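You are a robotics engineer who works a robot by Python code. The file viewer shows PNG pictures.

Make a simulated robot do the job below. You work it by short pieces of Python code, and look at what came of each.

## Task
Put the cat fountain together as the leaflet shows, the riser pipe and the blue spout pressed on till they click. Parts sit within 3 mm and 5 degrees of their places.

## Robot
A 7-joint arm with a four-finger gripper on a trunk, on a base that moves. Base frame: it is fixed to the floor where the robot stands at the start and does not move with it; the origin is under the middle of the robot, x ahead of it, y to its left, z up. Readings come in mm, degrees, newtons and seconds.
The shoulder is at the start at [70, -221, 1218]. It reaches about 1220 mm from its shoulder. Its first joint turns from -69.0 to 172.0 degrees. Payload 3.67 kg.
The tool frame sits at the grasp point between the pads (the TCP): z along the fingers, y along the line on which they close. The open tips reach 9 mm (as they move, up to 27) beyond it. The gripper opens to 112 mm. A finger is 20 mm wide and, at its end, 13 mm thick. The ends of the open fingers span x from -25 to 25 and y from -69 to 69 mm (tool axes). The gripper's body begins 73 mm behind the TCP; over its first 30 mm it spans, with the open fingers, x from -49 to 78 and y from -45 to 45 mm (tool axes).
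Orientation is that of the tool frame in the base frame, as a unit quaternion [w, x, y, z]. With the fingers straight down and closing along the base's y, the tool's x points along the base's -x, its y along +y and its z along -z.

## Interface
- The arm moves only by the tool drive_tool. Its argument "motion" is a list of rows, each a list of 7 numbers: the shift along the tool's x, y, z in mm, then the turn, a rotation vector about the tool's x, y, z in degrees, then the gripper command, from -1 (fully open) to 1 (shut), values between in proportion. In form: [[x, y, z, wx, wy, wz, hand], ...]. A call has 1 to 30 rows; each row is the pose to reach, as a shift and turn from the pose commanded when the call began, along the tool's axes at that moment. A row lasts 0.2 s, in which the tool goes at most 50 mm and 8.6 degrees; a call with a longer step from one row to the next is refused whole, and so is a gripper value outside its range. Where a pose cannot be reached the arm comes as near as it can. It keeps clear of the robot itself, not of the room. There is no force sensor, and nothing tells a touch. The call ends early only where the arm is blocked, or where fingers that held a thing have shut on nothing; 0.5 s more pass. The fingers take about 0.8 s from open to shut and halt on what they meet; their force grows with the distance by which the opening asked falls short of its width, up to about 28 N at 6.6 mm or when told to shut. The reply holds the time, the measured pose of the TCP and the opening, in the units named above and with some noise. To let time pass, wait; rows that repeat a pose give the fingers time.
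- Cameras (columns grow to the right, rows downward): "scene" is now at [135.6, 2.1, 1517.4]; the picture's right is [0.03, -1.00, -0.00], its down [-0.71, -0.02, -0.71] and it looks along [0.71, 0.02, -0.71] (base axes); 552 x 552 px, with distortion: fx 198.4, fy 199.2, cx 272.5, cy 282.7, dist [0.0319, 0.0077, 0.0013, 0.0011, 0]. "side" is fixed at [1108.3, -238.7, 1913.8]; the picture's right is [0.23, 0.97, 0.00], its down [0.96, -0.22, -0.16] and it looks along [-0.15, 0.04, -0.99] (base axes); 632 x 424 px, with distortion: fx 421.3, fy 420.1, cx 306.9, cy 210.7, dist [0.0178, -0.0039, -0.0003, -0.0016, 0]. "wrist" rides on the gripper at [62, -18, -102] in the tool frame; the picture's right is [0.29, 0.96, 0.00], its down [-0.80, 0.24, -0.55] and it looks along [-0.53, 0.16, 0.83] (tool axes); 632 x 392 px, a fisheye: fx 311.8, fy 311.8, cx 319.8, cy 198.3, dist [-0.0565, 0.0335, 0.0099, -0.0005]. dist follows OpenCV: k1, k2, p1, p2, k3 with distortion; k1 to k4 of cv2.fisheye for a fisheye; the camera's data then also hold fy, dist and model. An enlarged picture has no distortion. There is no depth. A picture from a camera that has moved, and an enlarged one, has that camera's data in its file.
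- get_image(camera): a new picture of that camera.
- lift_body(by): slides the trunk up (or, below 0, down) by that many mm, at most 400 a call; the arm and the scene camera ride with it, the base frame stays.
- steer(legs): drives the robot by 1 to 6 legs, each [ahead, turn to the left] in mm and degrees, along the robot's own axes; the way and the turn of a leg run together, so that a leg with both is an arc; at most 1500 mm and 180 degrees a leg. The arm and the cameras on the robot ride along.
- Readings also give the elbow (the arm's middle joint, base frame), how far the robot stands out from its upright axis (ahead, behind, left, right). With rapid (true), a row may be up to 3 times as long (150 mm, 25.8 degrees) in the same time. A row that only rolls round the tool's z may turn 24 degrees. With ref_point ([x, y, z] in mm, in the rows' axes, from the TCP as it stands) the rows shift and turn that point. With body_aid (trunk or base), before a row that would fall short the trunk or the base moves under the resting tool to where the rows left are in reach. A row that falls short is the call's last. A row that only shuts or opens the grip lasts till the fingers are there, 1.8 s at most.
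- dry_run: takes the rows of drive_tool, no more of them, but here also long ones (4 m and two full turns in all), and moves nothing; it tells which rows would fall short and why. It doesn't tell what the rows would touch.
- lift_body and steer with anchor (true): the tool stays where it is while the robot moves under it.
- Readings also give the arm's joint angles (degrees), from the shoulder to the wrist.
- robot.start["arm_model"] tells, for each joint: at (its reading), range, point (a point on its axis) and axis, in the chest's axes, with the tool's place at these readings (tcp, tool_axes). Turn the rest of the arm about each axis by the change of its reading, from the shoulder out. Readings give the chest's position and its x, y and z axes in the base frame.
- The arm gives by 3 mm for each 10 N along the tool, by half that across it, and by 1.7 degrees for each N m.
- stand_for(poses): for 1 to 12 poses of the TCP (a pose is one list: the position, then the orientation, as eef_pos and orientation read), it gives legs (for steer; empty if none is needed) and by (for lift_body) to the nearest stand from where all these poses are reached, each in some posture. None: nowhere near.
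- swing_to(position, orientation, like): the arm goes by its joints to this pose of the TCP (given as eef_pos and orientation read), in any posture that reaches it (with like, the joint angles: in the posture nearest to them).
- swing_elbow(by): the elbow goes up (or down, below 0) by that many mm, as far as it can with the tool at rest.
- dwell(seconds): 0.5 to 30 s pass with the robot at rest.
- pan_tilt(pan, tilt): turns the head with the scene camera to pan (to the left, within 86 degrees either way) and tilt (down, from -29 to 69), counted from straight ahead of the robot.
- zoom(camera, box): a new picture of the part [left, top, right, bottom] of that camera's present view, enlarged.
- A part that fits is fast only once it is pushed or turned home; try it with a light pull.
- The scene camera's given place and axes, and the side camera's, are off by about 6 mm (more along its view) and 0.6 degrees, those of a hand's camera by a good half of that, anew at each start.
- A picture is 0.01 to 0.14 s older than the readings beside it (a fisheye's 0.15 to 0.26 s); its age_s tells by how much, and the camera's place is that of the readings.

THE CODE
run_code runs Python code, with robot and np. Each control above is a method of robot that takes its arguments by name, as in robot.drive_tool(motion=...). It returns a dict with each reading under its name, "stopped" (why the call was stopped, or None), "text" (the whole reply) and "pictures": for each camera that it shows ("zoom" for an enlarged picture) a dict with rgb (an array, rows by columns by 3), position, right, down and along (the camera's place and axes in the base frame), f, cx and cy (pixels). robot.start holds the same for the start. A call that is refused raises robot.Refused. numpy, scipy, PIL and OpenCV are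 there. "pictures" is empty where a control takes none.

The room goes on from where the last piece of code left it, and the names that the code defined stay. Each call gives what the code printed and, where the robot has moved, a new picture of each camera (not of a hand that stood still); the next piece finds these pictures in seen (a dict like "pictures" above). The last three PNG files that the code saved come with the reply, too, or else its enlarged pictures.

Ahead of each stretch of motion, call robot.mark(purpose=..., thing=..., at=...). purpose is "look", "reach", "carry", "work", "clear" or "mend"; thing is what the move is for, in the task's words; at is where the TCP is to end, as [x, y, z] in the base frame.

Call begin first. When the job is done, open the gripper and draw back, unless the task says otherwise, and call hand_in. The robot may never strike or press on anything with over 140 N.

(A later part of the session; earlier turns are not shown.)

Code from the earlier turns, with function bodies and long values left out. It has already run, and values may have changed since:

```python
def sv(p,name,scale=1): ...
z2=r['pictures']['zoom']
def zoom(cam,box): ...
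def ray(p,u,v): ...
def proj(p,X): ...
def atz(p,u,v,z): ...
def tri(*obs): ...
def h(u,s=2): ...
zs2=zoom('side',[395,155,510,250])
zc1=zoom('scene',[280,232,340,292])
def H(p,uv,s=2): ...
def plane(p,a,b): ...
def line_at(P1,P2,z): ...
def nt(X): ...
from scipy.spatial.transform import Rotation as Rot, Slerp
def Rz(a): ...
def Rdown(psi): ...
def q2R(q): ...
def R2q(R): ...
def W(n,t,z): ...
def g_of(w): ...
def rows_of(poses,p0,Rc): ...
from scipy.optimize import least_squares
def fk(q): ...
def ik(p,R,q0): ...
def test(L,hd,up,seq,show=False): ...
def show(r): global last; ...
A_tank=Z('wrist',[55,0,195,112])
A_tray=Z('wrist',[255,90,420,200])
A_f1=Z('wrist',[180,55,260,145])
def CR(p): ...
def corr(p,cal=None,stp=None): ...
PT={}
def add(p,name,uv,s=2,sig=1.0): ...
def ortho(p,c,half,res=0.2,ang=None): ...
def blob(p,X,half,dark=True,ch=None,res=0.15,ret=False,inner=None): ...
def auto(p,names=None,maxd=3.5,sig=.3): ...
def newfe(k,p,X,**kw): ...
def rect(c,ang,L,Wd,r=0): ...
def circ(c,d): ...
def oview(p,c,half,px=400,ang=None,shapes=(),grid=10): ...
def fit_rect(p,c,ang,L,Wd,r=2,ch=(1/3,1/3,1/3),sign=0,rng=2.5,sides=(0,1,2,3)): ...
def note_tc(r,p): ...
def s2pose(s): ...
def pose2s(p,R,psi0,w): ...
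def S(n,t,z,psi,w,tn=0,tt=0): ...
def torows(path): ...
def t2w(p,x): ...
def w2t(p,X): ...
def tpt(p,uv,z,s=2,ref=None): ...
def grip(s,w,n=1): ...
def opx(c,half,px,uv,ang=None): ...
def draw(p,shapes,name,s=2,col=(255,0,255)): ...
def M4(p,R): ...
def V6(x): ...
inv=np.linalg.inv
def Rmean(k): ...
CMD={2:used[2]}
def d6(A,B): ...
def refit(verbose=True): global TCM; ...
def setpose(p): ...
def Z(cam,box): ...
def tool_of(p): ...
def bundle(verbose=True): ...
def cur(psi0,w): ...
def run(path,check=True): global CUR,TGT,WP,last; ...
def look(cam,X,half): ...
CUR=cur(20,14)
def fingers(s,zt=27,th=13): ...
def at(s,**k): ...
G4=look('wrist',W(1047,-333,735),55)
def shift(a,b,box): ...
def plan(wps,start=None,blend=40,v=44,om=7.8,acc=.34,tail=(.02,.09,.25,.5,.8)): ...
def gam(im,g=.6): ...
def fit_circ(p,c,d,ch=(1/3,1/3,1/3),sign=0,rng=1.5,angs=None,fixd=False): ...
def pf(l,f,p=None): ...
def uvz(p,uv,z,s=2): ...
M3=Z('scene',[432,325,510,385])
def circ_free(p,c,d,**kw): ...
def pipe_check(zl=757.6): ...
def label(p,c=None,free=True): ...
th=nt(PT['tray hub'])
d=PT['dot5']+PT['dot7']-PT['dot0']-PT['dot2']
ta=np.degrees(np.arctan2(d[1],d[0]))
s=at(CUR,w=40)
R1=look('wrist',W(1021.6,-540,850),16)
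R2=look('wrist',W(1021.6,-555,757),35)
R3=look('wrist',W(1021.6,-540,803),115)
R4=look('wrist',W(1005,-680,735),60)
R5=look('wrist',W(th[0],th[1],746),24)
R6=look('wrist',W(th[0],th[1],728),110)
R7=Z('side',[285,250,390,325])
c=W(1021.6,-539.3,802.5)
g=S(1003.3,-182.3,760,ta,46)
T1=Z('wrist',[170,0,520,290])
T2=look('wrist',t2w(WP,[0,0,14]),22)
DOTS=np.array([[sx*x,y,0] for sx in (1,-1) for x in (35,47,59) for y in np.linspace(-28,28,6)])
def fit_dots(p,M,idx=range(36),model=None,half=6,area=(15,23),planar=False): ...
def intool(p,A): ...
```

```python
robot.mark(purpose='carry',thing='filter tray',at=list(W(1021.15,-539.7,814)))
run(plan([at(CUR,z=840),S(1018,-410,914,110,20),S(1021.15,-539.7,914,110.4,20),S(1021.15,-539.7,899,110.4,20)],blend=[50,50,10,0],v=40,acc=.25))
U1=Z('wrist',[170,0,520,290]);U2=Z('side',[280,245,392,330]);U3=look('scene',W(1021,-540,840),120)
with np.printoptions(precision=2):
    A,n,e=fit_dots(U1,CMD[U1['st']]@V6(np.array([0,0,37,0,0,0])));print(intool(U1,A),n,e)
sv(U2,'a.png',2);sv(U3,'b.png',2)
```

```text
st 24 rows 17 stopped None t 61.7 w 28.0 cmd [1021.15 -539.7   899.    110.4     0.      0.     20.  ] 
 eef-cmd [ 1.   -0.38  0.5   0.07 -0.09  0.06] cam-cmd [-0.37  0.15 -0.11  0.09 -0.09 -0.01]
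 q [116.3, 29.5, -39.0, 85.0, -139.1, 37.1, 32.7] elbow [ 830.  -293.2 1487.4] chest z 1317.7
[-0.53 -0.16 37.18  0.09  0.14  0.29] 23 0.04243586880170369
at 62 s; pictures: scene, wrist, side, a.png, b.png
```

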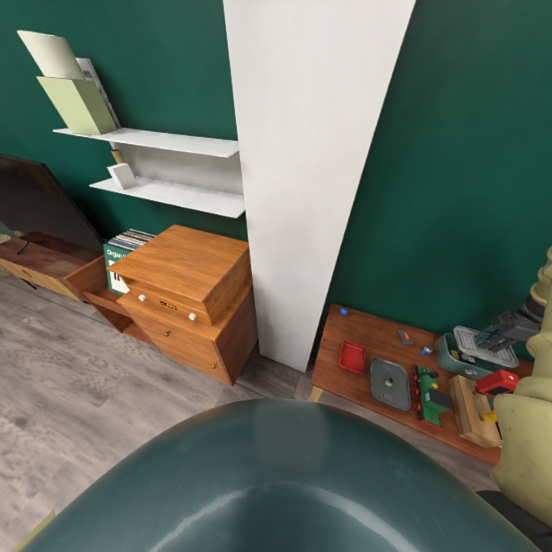

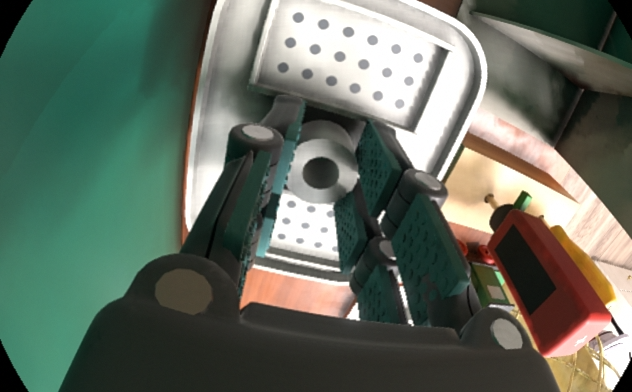

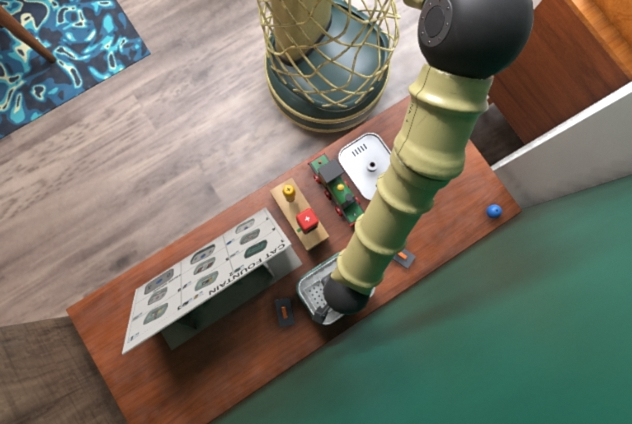

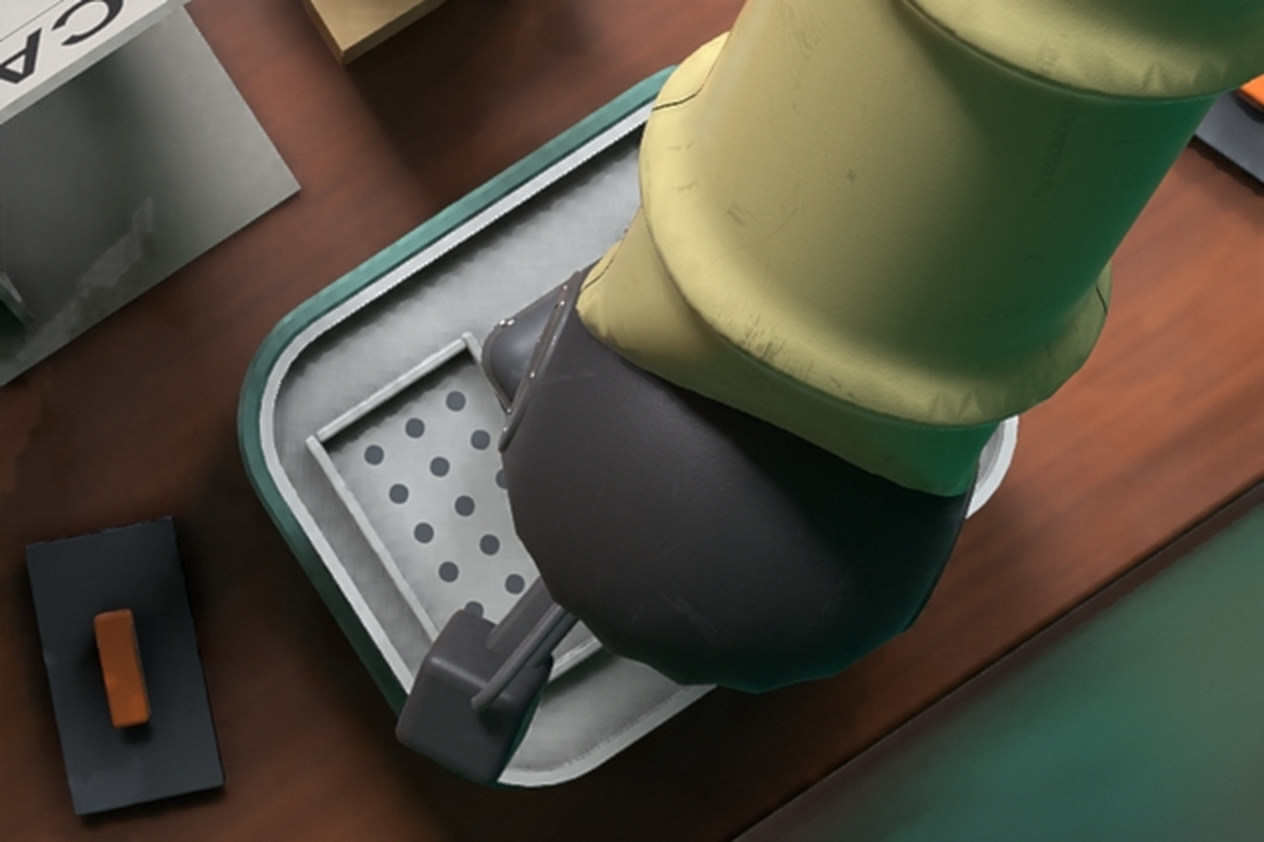

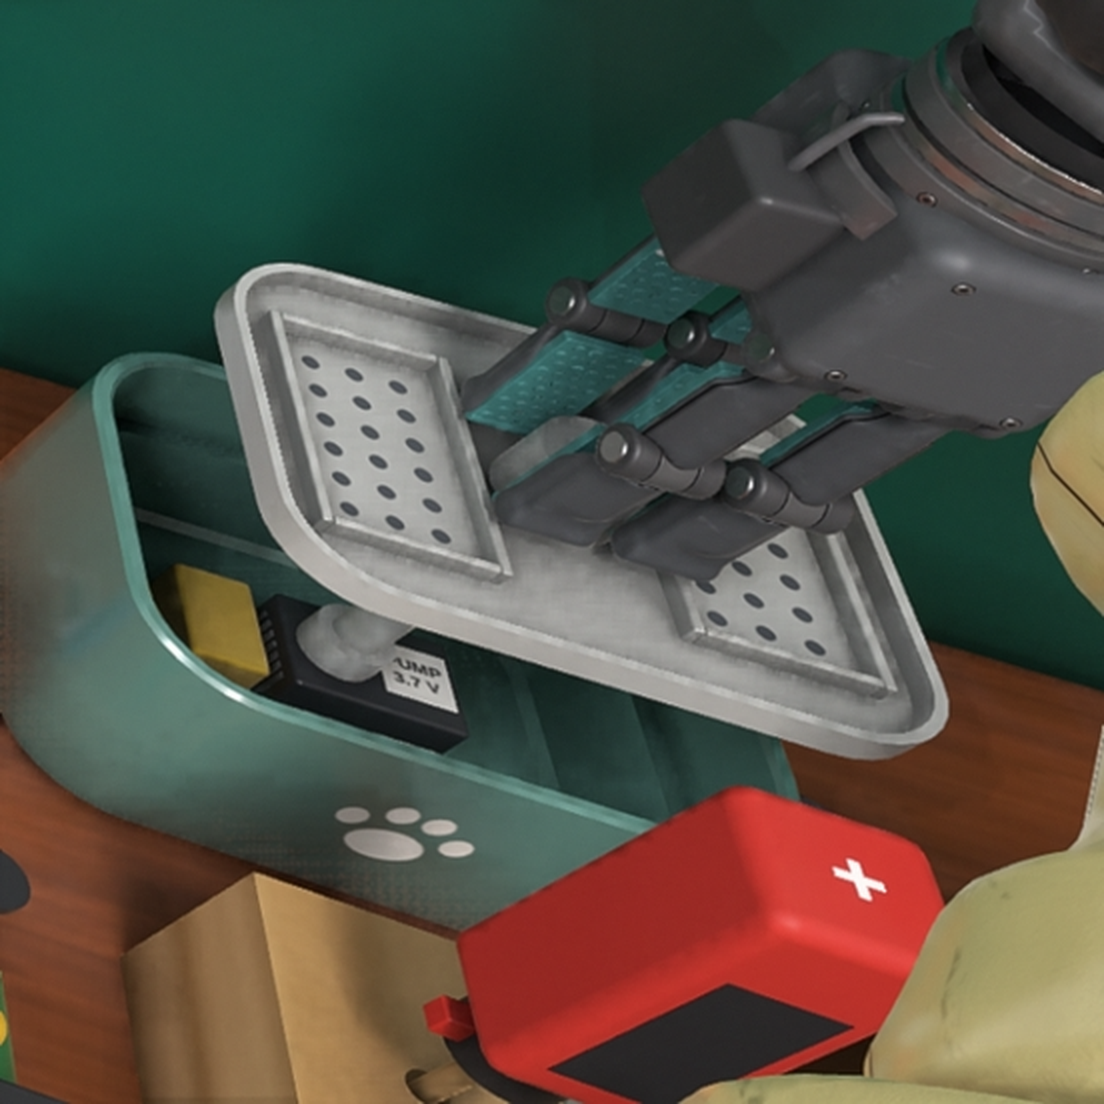

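```python
def inworld(A): return np.r_[nt(A[:3,3]),pose2s(A[:3,3],A[:3,:3],110,0)[3:6]]
with np.printoptions(precision=2):
    print('wrist',inworld(A))
    B,n,e=fit_dots(U2,A,planar=True);print('side',inworld(B),n,e)
```

```text
wrist [1021.3  -539.17  861.82  110.11   -0.14   -0.09]
side [1020.85 -540.6   861.83  110.19   -0.14   -0.09] 11 0.028050749362677152
at 62 s; pictures: none, as the robot has not moved
```

```python
s1=S(1021.95,-539.9,896,110.4,20)
run([s1,at(s1,z=892),at(s1,z=887)]+plan([at(s1,z=850)],start=at(s1,z=887),v=14,acc=.6,tail=(.1,.5)))
def tray_check():
    U1=Z('wrist',[170,0,520,290]);U2=Z('side',[280,245,392,330])
    with np.printoptions(precision=2):
        A,n,e=fit_dots(U1,CMD[U1['st']]@V6(np.array([0,0,37,0,0,0])));print(intool(U1,A),n,e)
        B,n,e=fit_dots(U2,A,planar=True);print('side',inworld(B),n,e)
    return inworld(B),U1,U2
b,U4,U5=tray_check()
d=np.array([1021.8,-540.95])-b[:2];print(d)
if np.abs(d).max()<1:
    s1=at(CUR,n=CUR[0]+d[0],t=CUR[1]+d[1],z=846)
    run([s1]+plan([at(s1,z=813.5)],start=s1,v=9,acc=.5,tail=(.2,.5)))
    b,U4,U5=tray_check()
U6=look('scene',W(1021,-540,790),120);sv(U6,'a.png',2)
```

```text
st 25 rows 8 stopped None t 63.6 w 28.0 cmd [1021.95 -539.9   850.    110.4     0.      0.     20.  ] 
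 eef-cmd [ 1.06  0.15  0.4   0.07 -0.09  0.06] cam-cmd [ 0.32  0.1  -0.29  0.   -0.05  0.09]
 q [111.5, 31.4, -35.5, 82.2, -138.1, 35.0, 32.4] elbow [ 837.6 -302.4 1448.5] chest z 1318.0
[-0.51 -0.16 37.17  0.09  0.14  0.28] 23 0.047813958714783666
side [1022.18 -539.6   812.83  110.18   -0.14   -0.09] 11 0.027791591632848167
[-0.4 -1.4]
at 64 s; pictures: scene, wrist, side, a.png
```

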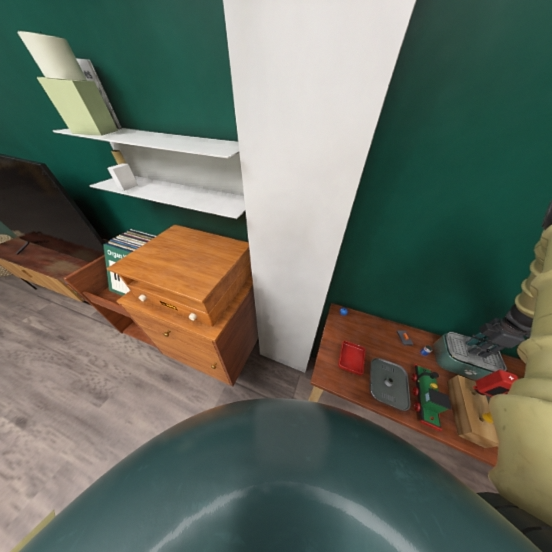

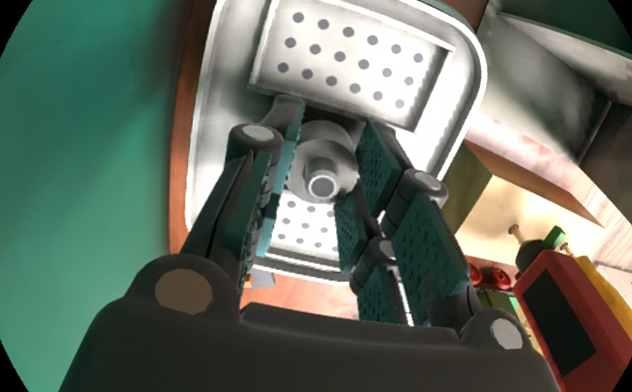

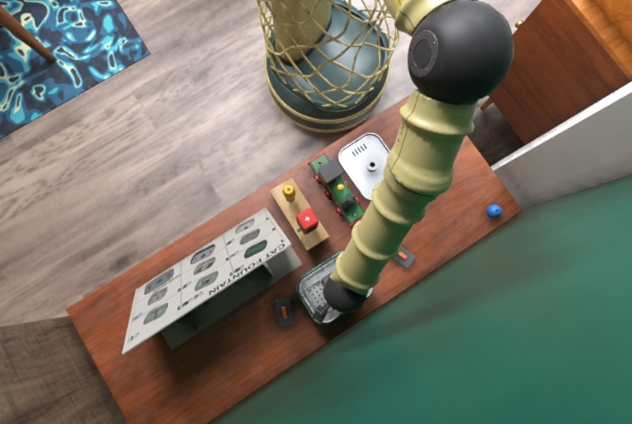

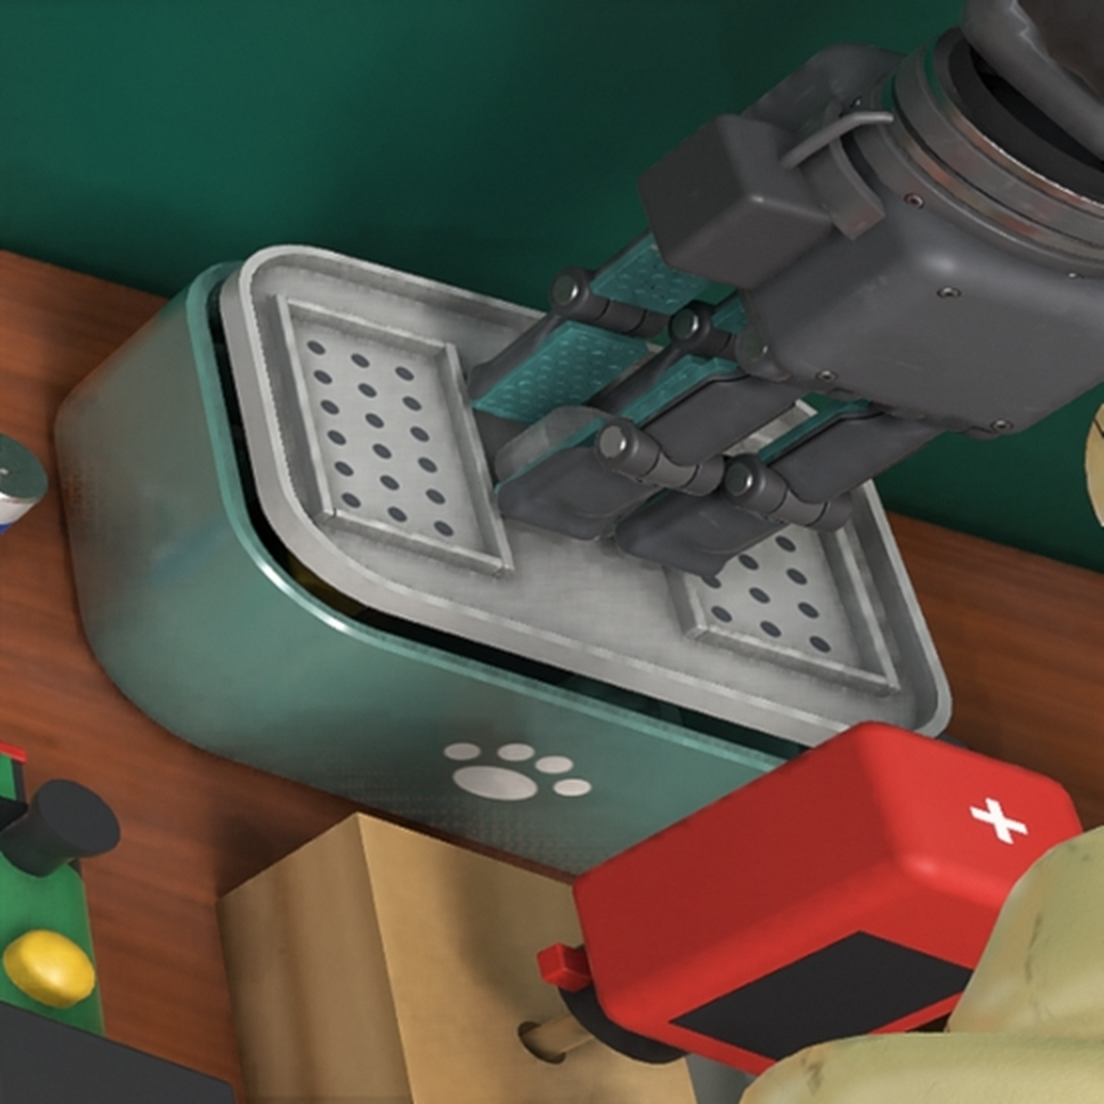

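```python
V1=look('wrist',t2w(WP,[0,0,0]),16);pf('pipe',circ_free(V1,t2w(V1,[0,0,-.4]),9,sign=1),V1)
s1=at(CUR,n=CUR[0]-.4,t=CUR[1]-1.3,z=847.5)
run([s1]+plan([at(s1,z=813.5)],start=s1,v=9,acc=.4,tail=(.2,.5)))
b,U4,U5=tray_check()
V1=look('wrist',t2w(WP,[0,0,-37]),12);pf('pipe',circ_free(V1,t2w(V1,[0,0,-36.5]),9,sign=1),V1)
U6=look('scene',W(1021,-540,790),120);sv(U6,'a.png',2)
# filters from the side camera
SF1=Z('side',[350,220,455,290]);sv(np.vstack([np.hstack([gam(oview(p,W(1048,-333,742),50)) for p in (z2,A_f1,G4)]),np.hstack([gam(oview(p,W(1007,-690,742),50)) for p in (U5,R4,zc1)])]),'b.png')
```

```text
pipe [1021.73 -540.7   848.93] 8.87 0.03 [0.8  0.23 1.07]
st 26 rows 7 stopped None t 65.3 w 28.0 cmd [1021.55 -541.2   813.5   110.4     0.      0.     20.  ] 
 eef-cmd [-1.56 -0.77 -0.3   0.07 -0.09  0.06] cam-cmd [ 0.96 -0.3  -1.54 -0.03 -0.09  0.08]
 q [107.5, 32.5, -33.1, 79.9, -136.4, 34.0, 31.6] elbow [ 843.7 -308.  1417.4] chest z 1318.0
[-0.5  -0.15 37.15  0.18  0.15  0.28] 19 0.051589825779387866
side [1021.51 -541.19  776.35  110.17   -0.14   -0.18] 10 0.02165983335677879
pipe [1022.21 -540.95  849.78] 8.97 0.03 [ -0.24  -0.66 -36.28]
at 65 s; pictures: scene, wrist, side, a.png, b.png
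```

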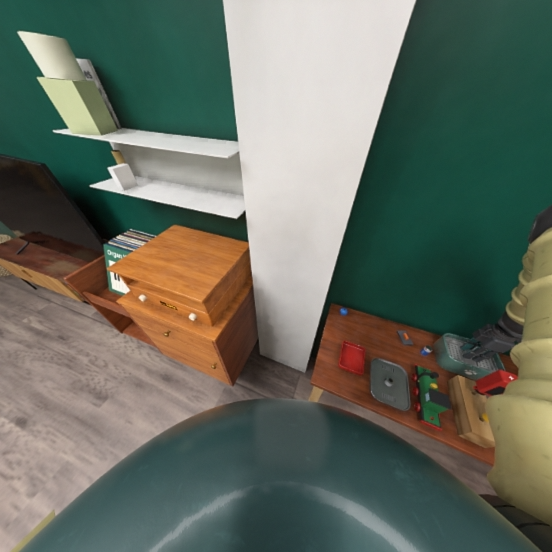

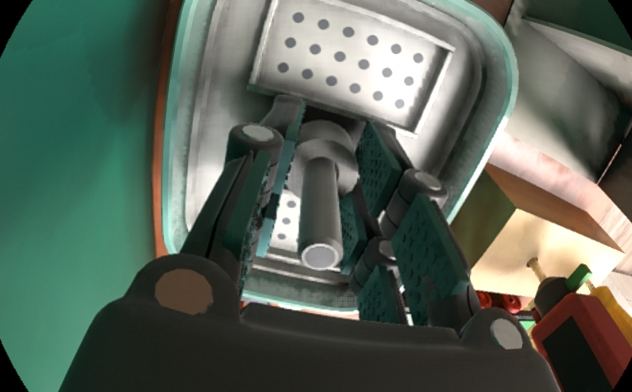

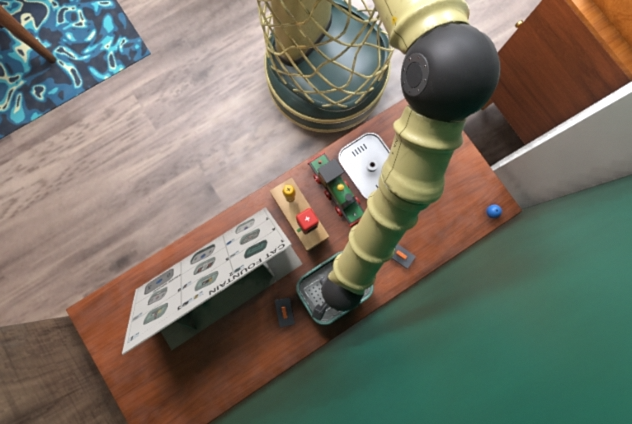

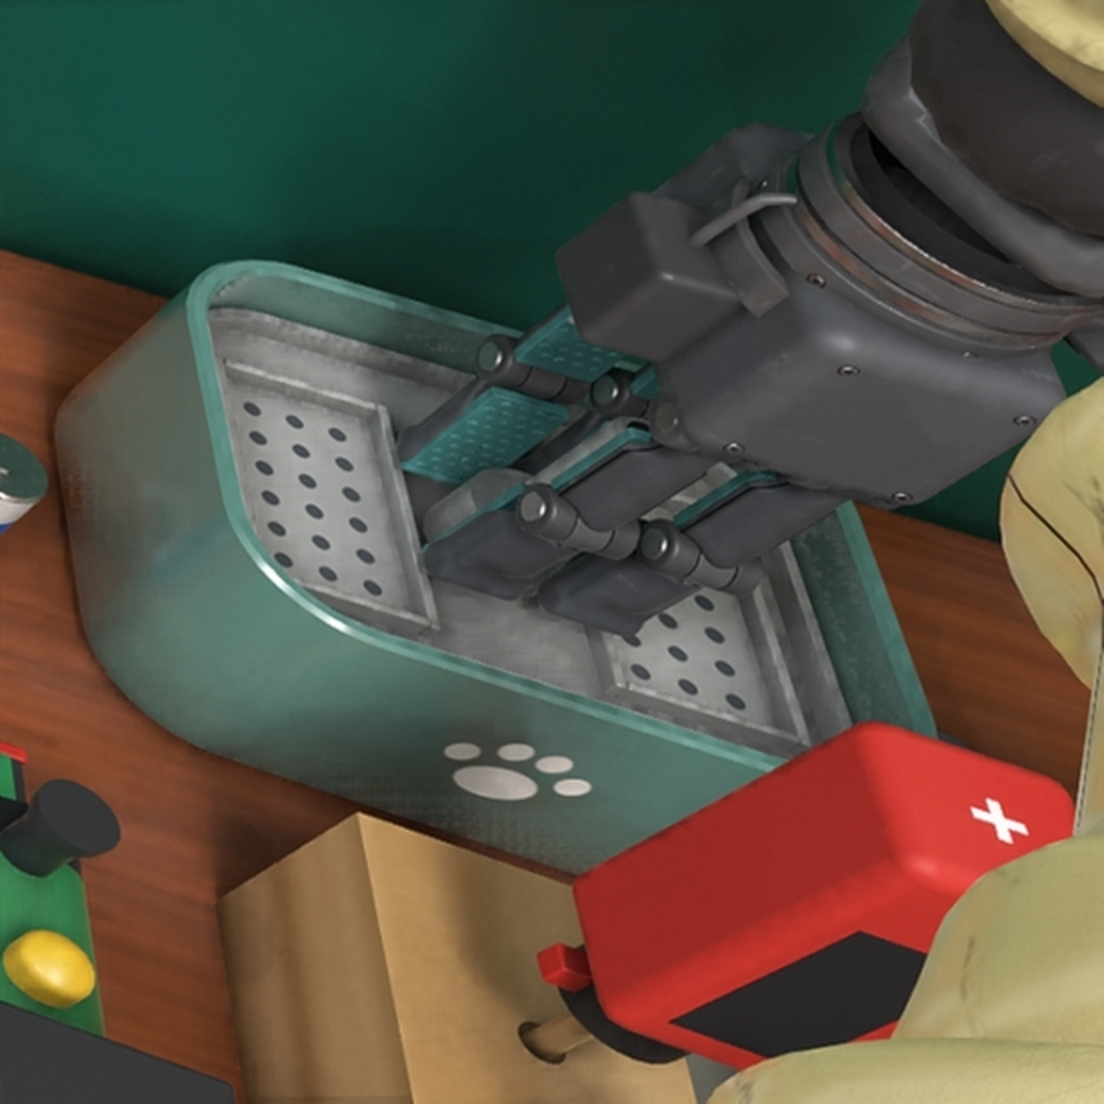

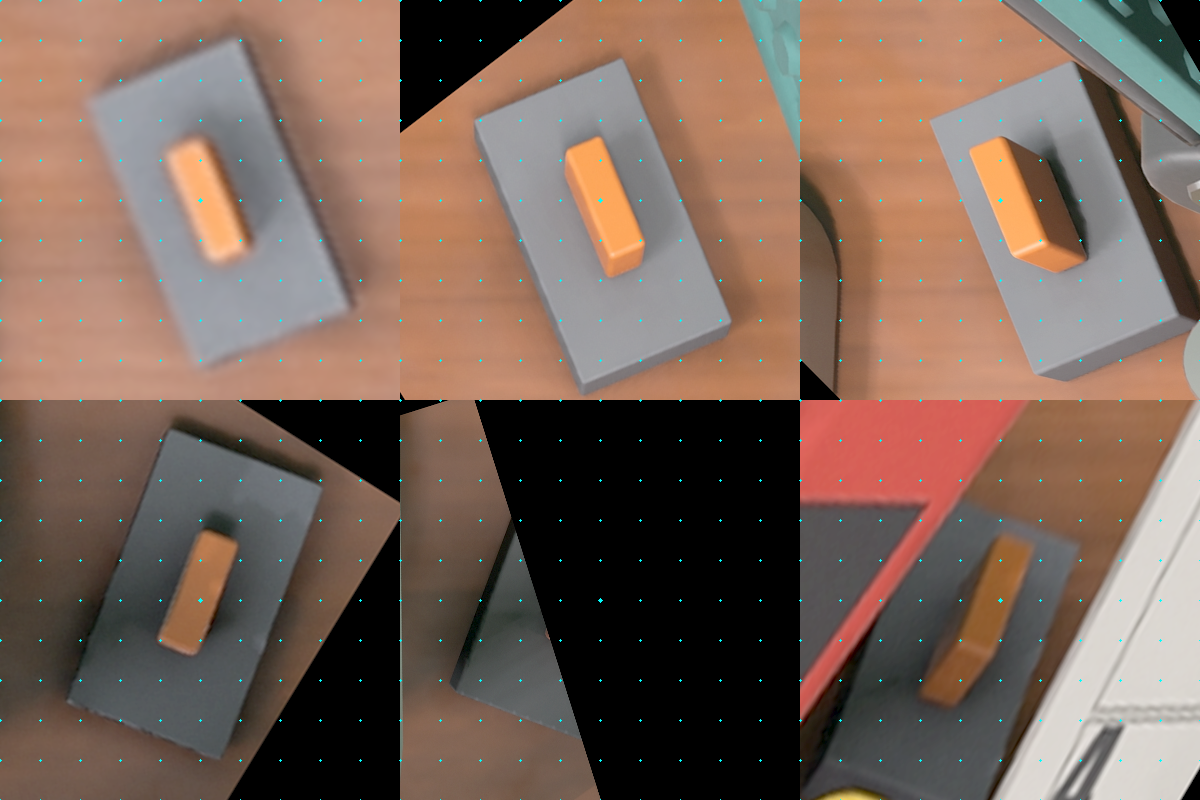

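```python
for z in (727,729):
    for p in (A_f1,z2): pf('f1',fit_rect(p,W(1048,-334.5,z),42,72,40,r=2,ch=(1,0,-1),sign=1))
    pf('f2',fit_rect(U5,W(1009,-690,z),-1.5,72,40,r=2,ch=(1,0,-1),sign=1))
pf('h1',fit_rect(A_f1,W(1048,-334.5,742),42,30,10,r=2,ch=(1,0,0),sign=-1))
robot.mark(purpose='clear',thing='filter tray',at=list(W(CUR[0],CUR[1],892)))
s=at(CUR,w=44)
run([s]+plan([at(s,z=892)],start=s,v=34,acc=.4,tail=(.15,.6)))
X1=look('wrist',W(1021.6,-540,780),105)
robot.mark(purpose='reach',thing='first filter',at=list(W(1048.2,-334.5,757.5)))
run(plan([S(1024,-500,900,102,42),S(1048.2,-334.5,880,48,32),S(1048.2,-334.5,785,42,30)],blend=[20,50,0]))
with np.printoptions(precision=2):
    A,n,e=fit_dots(X1,CMD[X1['st']]@V6(np.array([0,0,115.7,0,0,0])));print('tray',inworld(A),n,e)
    X3=Z('side',[285,250,390,325]);B,n,e=fit_dots(X3,A,planar=True);print('side',inworld(B),n,e)
X2=look('wrist',W(1048.2,-334.5,730),50);sv(X2,'a.png',2)
pf('f1',fit_rect(X2,W(1048,-334.5,728),42,72,40,r=2,ch=(1,0,-1),sign=1),X2)
pf('h1',fit_rect(X2,W(1048,-334.5,742),42,30,10,r=2,ch=(1,0,0),sign=-1),X2)
```

```text
f1 [1048.27 -334.23  727.  ] 42.0 77.05 43.63 0.01 
f1 [1048.4  -334.47  727.  ] 42.07 75.62 43.0 0.13 
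f2 [1009.2  -689.78  727.  ] -1.11 74.32 42.46 0.1 
f1 [1047.35 -334.13  729.  ] 42.0 76.72 43.44 0.01 
f1 [1048.27 -334.9   729.  ] 42.09 75.51 42.91 0.12 
f2 [1009.11 -689.61  729.  ] -1.1 74.2 42.39 0.1 
h1 [1048.13 -333.16  742.  ] 41.95 29.7 12.05 0.04 
st 27 rows 6 stopped None t 67.1 w 44.0 cmd [1021.55 -541.2   892.    110.4     0.      0.     44.  ] 
 eef-cmd [ 0.37  0.78 -0.9   0.07 -0.09  0.06] cam-cmd [ 1.4  -0.54  0.63  0.04 -0.11  0.09]
 q [115.5, 29.9, -38.6, 84.4, -138.9, 36.9, 32.6] elbow [ 829.7 -295.5 1481.1] chest z 1318.1
st 28 rows 14 stopped None t 70.1 w 29.8 cmd [1048.2 -334.5  785.    42.     0.     0.    30. ] 
 eef-cmd [ 0.24  0.78 -0.1   0.11  0.35  0.2 ] cam-cmd [ 0.31 -0.27 -0.7   0.02  0.17  0.23]
 q [100.2, 9.0, -36.4, 85.9, -112.7, 37.6, 99.7] elbow [ 853.5  -98.9 1376.4] chest z 1317.8
tray [1021.23 -541.46  774.91  110.18   -0.2     0.07] 31 0.053802232922805615
side [1021.41 -541.3   774.91  110.23   -0.2     0.07] 36 0.04266015587776906
f1 [1048.71 -335.    728.  ] 41.87 74.83 40.15 0.01 [-0.28 -0.65 57.  ]
h1 [1047.33 -336.33  742.  ] 41.96 32.29 9.48 0.01 [ 1.5  -1.36 43.  ]
at 70 s; pictures: scene, wrist, side, a.png
```

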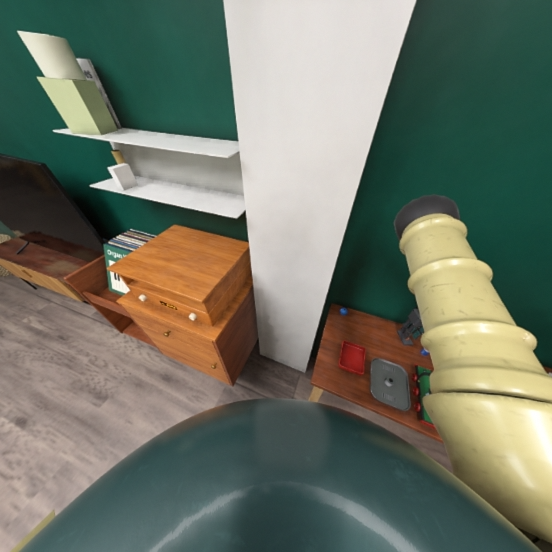

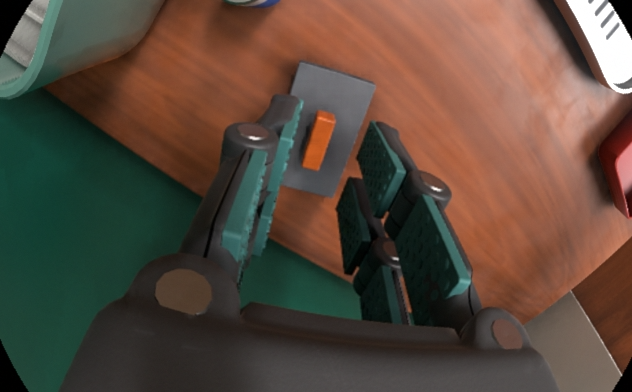

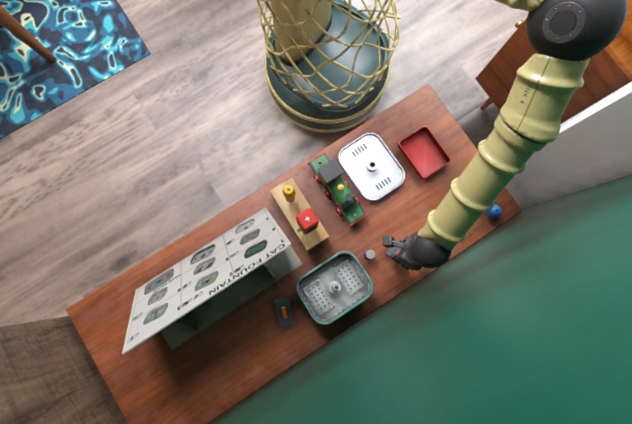

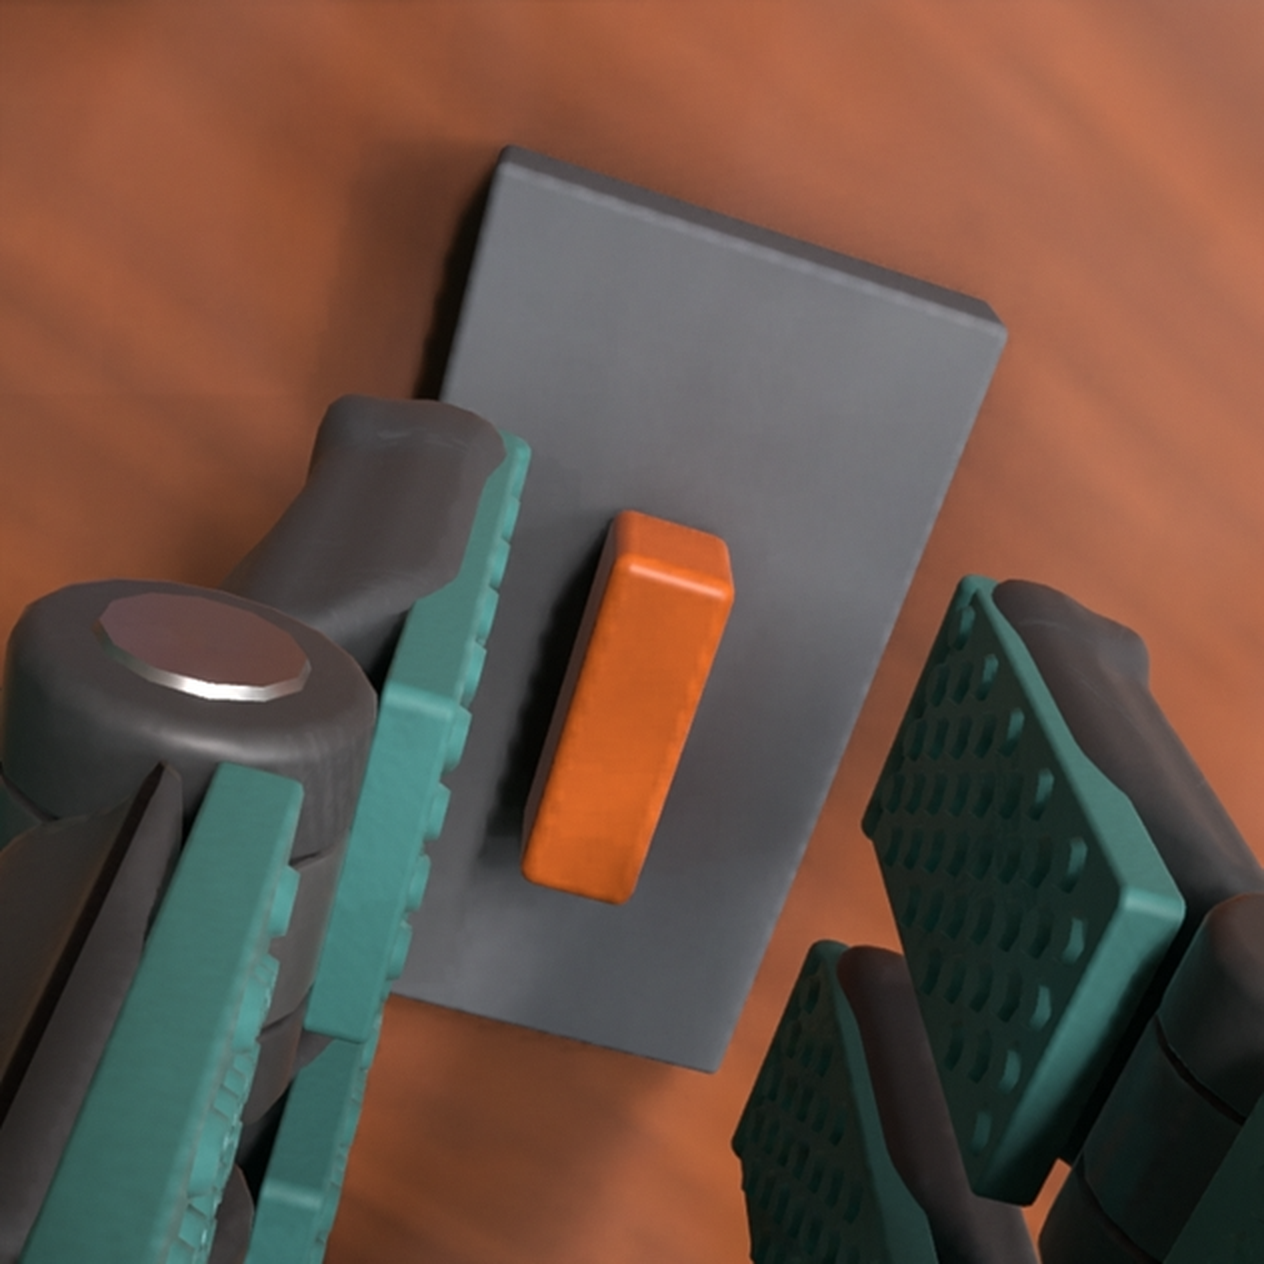

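```python
with np.printoptions(precision=2):
    for z in (726.5,728):
        P=np.array([w2t(X2,uvz(X2,uv,z)) for uv in [(499,163),(1008,334),(717,1074)]]);print(z,P.ravel(),(P[0]+P[2])/2)
    for z in (739,741):
        P=np.array([w2t(X2,uvz(X2,uv,z)) for uv in [(622,555),(736,593),(628,908),(520,879)]]);print(z,P.ravel(),P.mean(0))
c=B[:3,3]+[0,0,7.5]
e1=B[:3,0]
sv(np.hstack([oview(p,c,90,800,ang=20.2,shapes=[rect(c+s*47*e1,20.2,75,43) for s in (1,-1)]) for p in (X1,X3)]),'a.png')
```

```text
726.5 [ 35.4  -21.82  58.5   35.03  19.85  58.5  -38.47  19.73  58.5 ] [-1.54 -1.04 58.5 ]
728 [ 35.64 -21.8   57.    35.27  19.48  57.   -37.54  19.36  57.  ] [-0.95 -1.22 57.  ]
739 [ 13.22  -5.5   46.    12.88   3.93  46.   -16.47   3.89  46.   -16.42  -5.79  46.  ] [-1.7  -0.87 46.  ]
741 [ 13.87  -5.69  44.    13.53   3.61  44.   -15.42   3.57  44.   -15.37  -5.98  44.  ] [-0.85 -1.12 44.  ]
at 70 s; pictures: a.png
```

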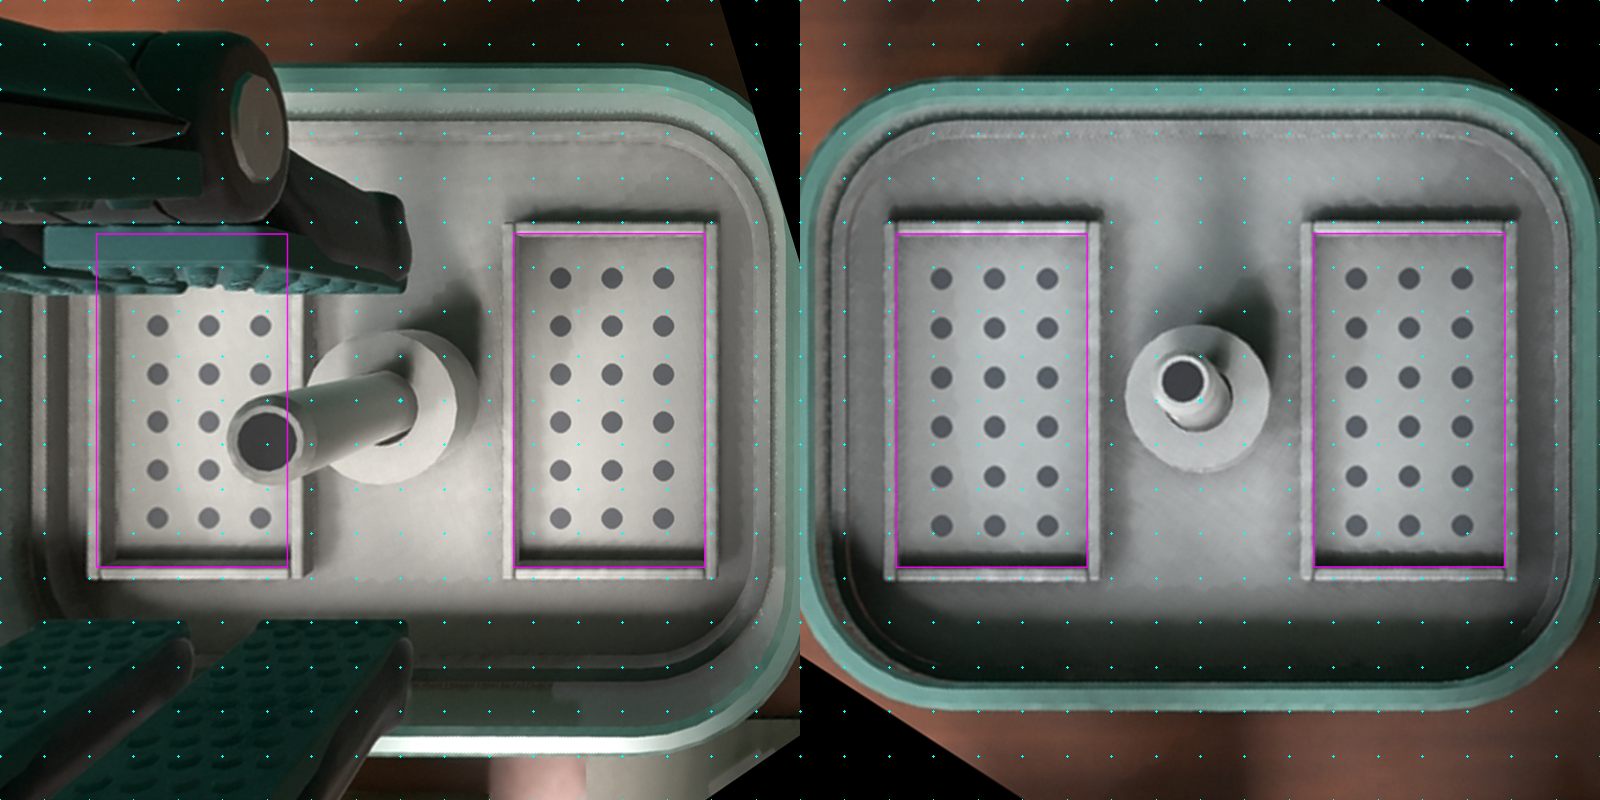

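```python
g=S(1049.6,-335.2,757.5,41.9,26)
run(plan([g],v=16,acc=.5,tail=(.15,.6))+grip(g,0))
Y0=Z('wrist',[225,50,425,270])
if 6<last['gripper_width']<13:
    bayL=nt(B[:3,3]-47*e1);bayR=nt(B[:3,3]+47*e1);print(bayL,bayR)
    robot.mark(purpose='carry',thing='first filter',at=list(W(bayL[0],bayL[1],815)))
    run(plan([at(CUR,z=868),S(bayL[0],bayL[1]+.7,868,20.2,0),S(bayL[0],bayL[1]+.7,830,20.2,0)],blend=[55,18,0],v=36,acc=.3))
    Y1=Z('wrist',[225,40,425,270]);Y2=Z('wrist',[60,0,300,220]);Y3=Z('side',[285,250,390,325]);sv(Y1,'a.png',2);sv(Y2,'b.png',2)
```

```text
st 29 rows 5 stopped None t 72.3 w 10.3 cmd [1049.6 -335.2  757.5   41.9    0.     0.     0. ] 
 eef-cmd [-0.6   0.97 -0.7   0.1   0.46 -0.06] cam-cmd [ 1.07 -0.49 -0.23  0.05  0.22 -0.13]
 q [97.6, 9.9, -35.2, 83.5, -112.3, 36.9, 100.5] elbow [ 863.2 -103.  1355.2] chest z 1317.7
[1020.8 -494.3  774.7] [1022.  -588.3  775.1]
st 30 rows 13 stopped None t 75.1 w 10.3 cmd [1020.8  -493.61  830.     20.2     0.      0.      0.  ] 
 eef-cmd [-0.15  0.84  0.6   0.06  0.34 -0.05] cam-cmd [ 0.6   0.5  -0.81 -0.07  0.2   0.08]
 q [101.7, 18.8, -44.4, 84.8, -112.4, 43.6, 111.1] elbow [ 863.7 -191.1 1389.3] chest z 1317.5
at 75 s; pictures: scene, wrist, side, a.png, b.png
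```

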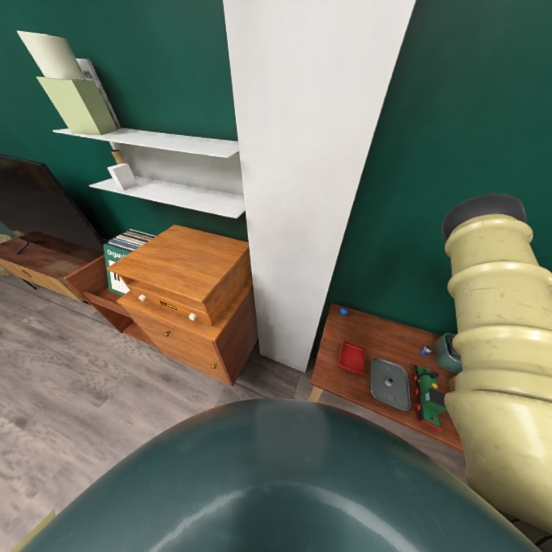

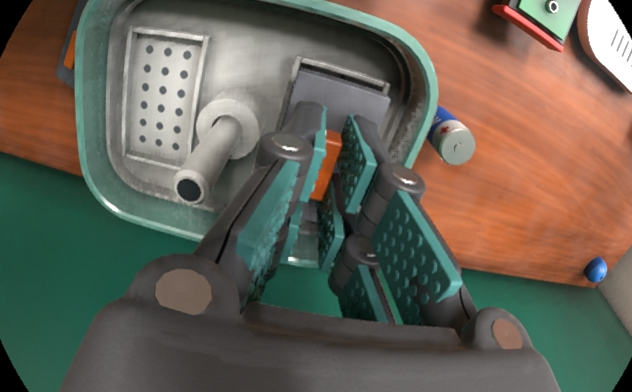

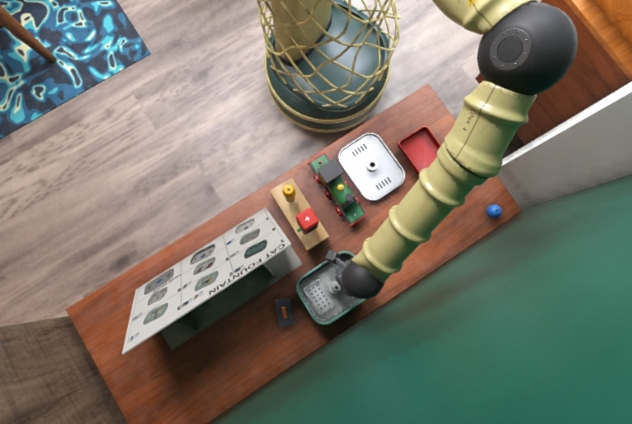

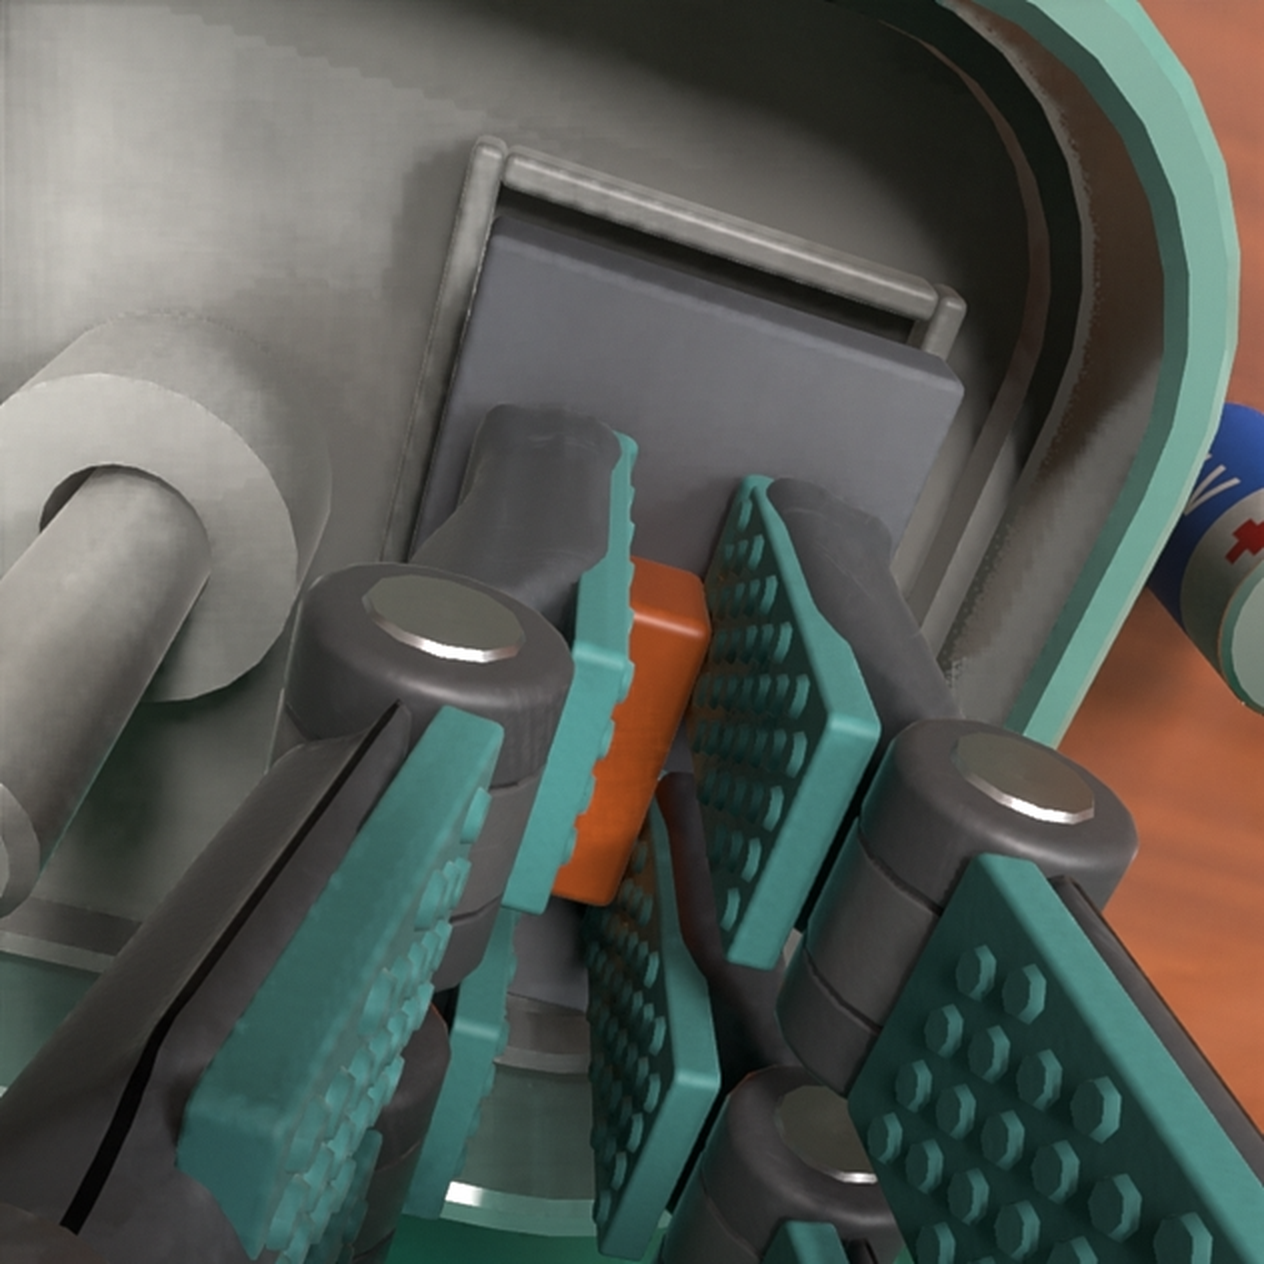

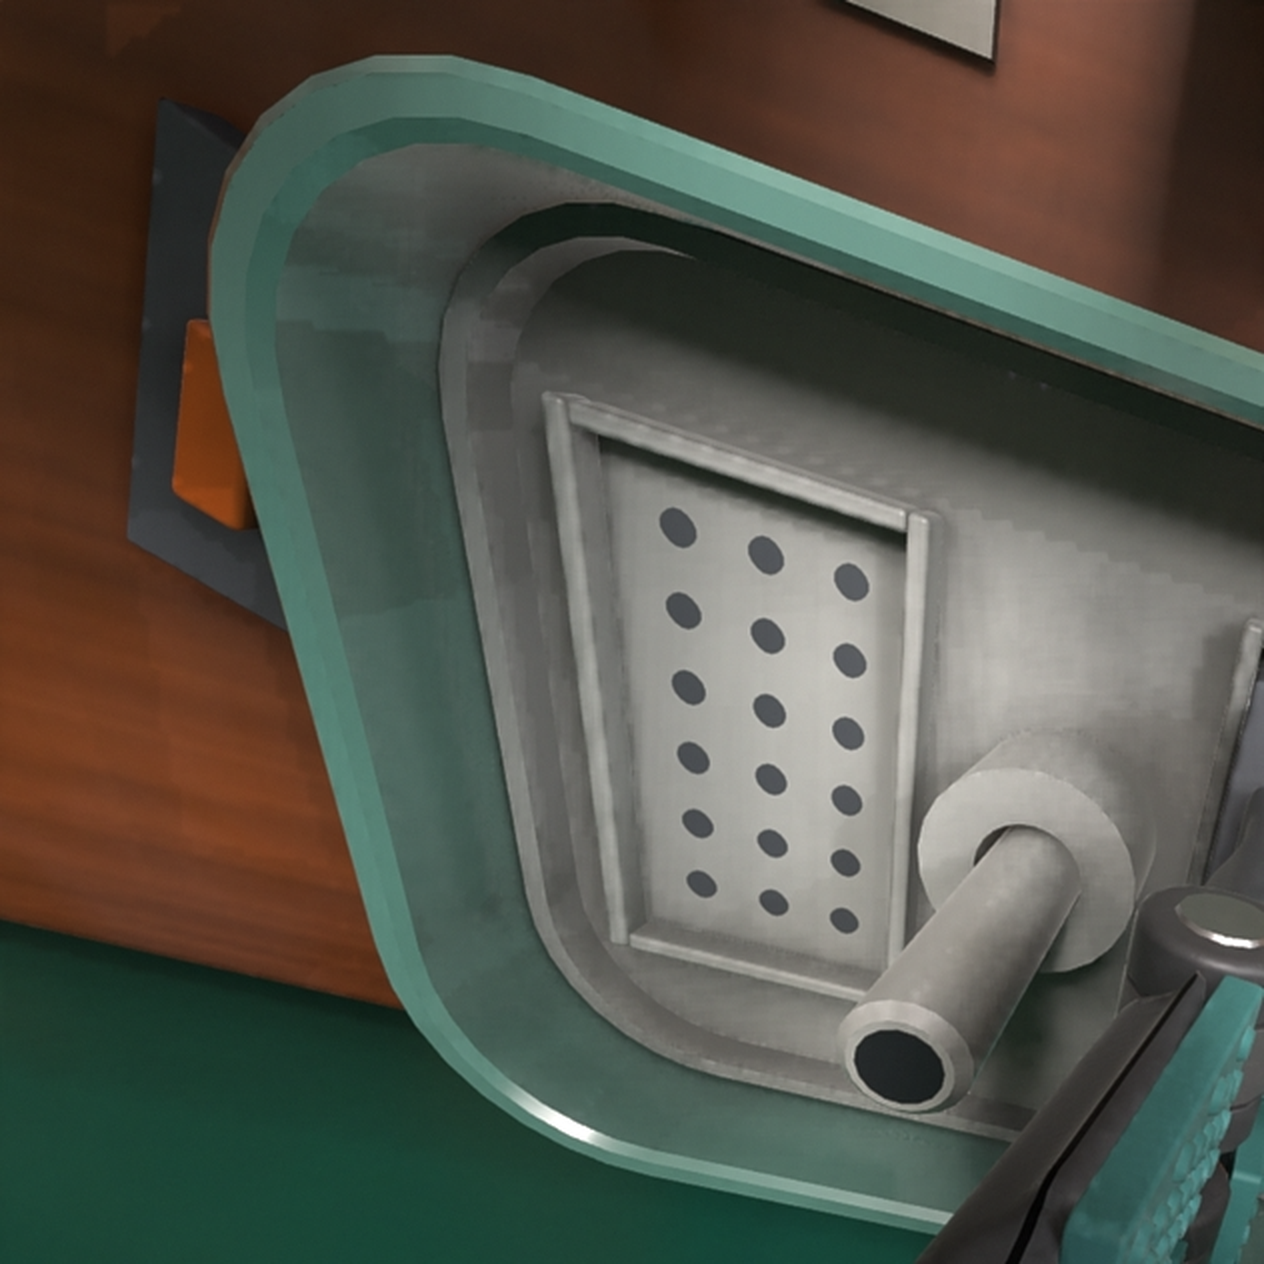

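```python
with np.printoptions(precision=2):
    A2,n,e=fit_dots(Y2,B,idx=range(18));print(inworld(A2),n,e,'bayL tool',w2t(Y2,A2[:3,3]-47*A2[:3,0]))
    zt=w2t(Y2,A2[:3,3]+47*A2[:3,0])[2]-7.5
    print('bay',[tpt(Y1,uv,zt) for uv in [(499,184),(931,320)]])
    print('filter bottom',[tpt(Y1,uv,39.5) for uv in [(499,214),(946,358)]])
    print('filter top',[tpt(Y1,uv,29.5) for uv in [(489,232),(966,388),(545,1003)]])
```

```text
[1022.3  -540.33  772.98  110.19   -0.14   -0.12] 18 0.03910252580578799 bayL tool [-0.93  0.26 57.13]
bay [array([ 36.98, -21.33,  49.4 ]), array([37.38, 21.34, 49.4 ])]
filter bottom [array([ 36.26, -20.62,  39.5 ]), array([36.27, 21.3 , 39.5 ])]
filter top [array([ 36.49, -20.97,  29.5 ]), array([36.23, 21.05, 29.5 ]), array([-37.86,   4.51,  29.5 ])]
at 75 s; pictures: none, as the robot has not moved
```

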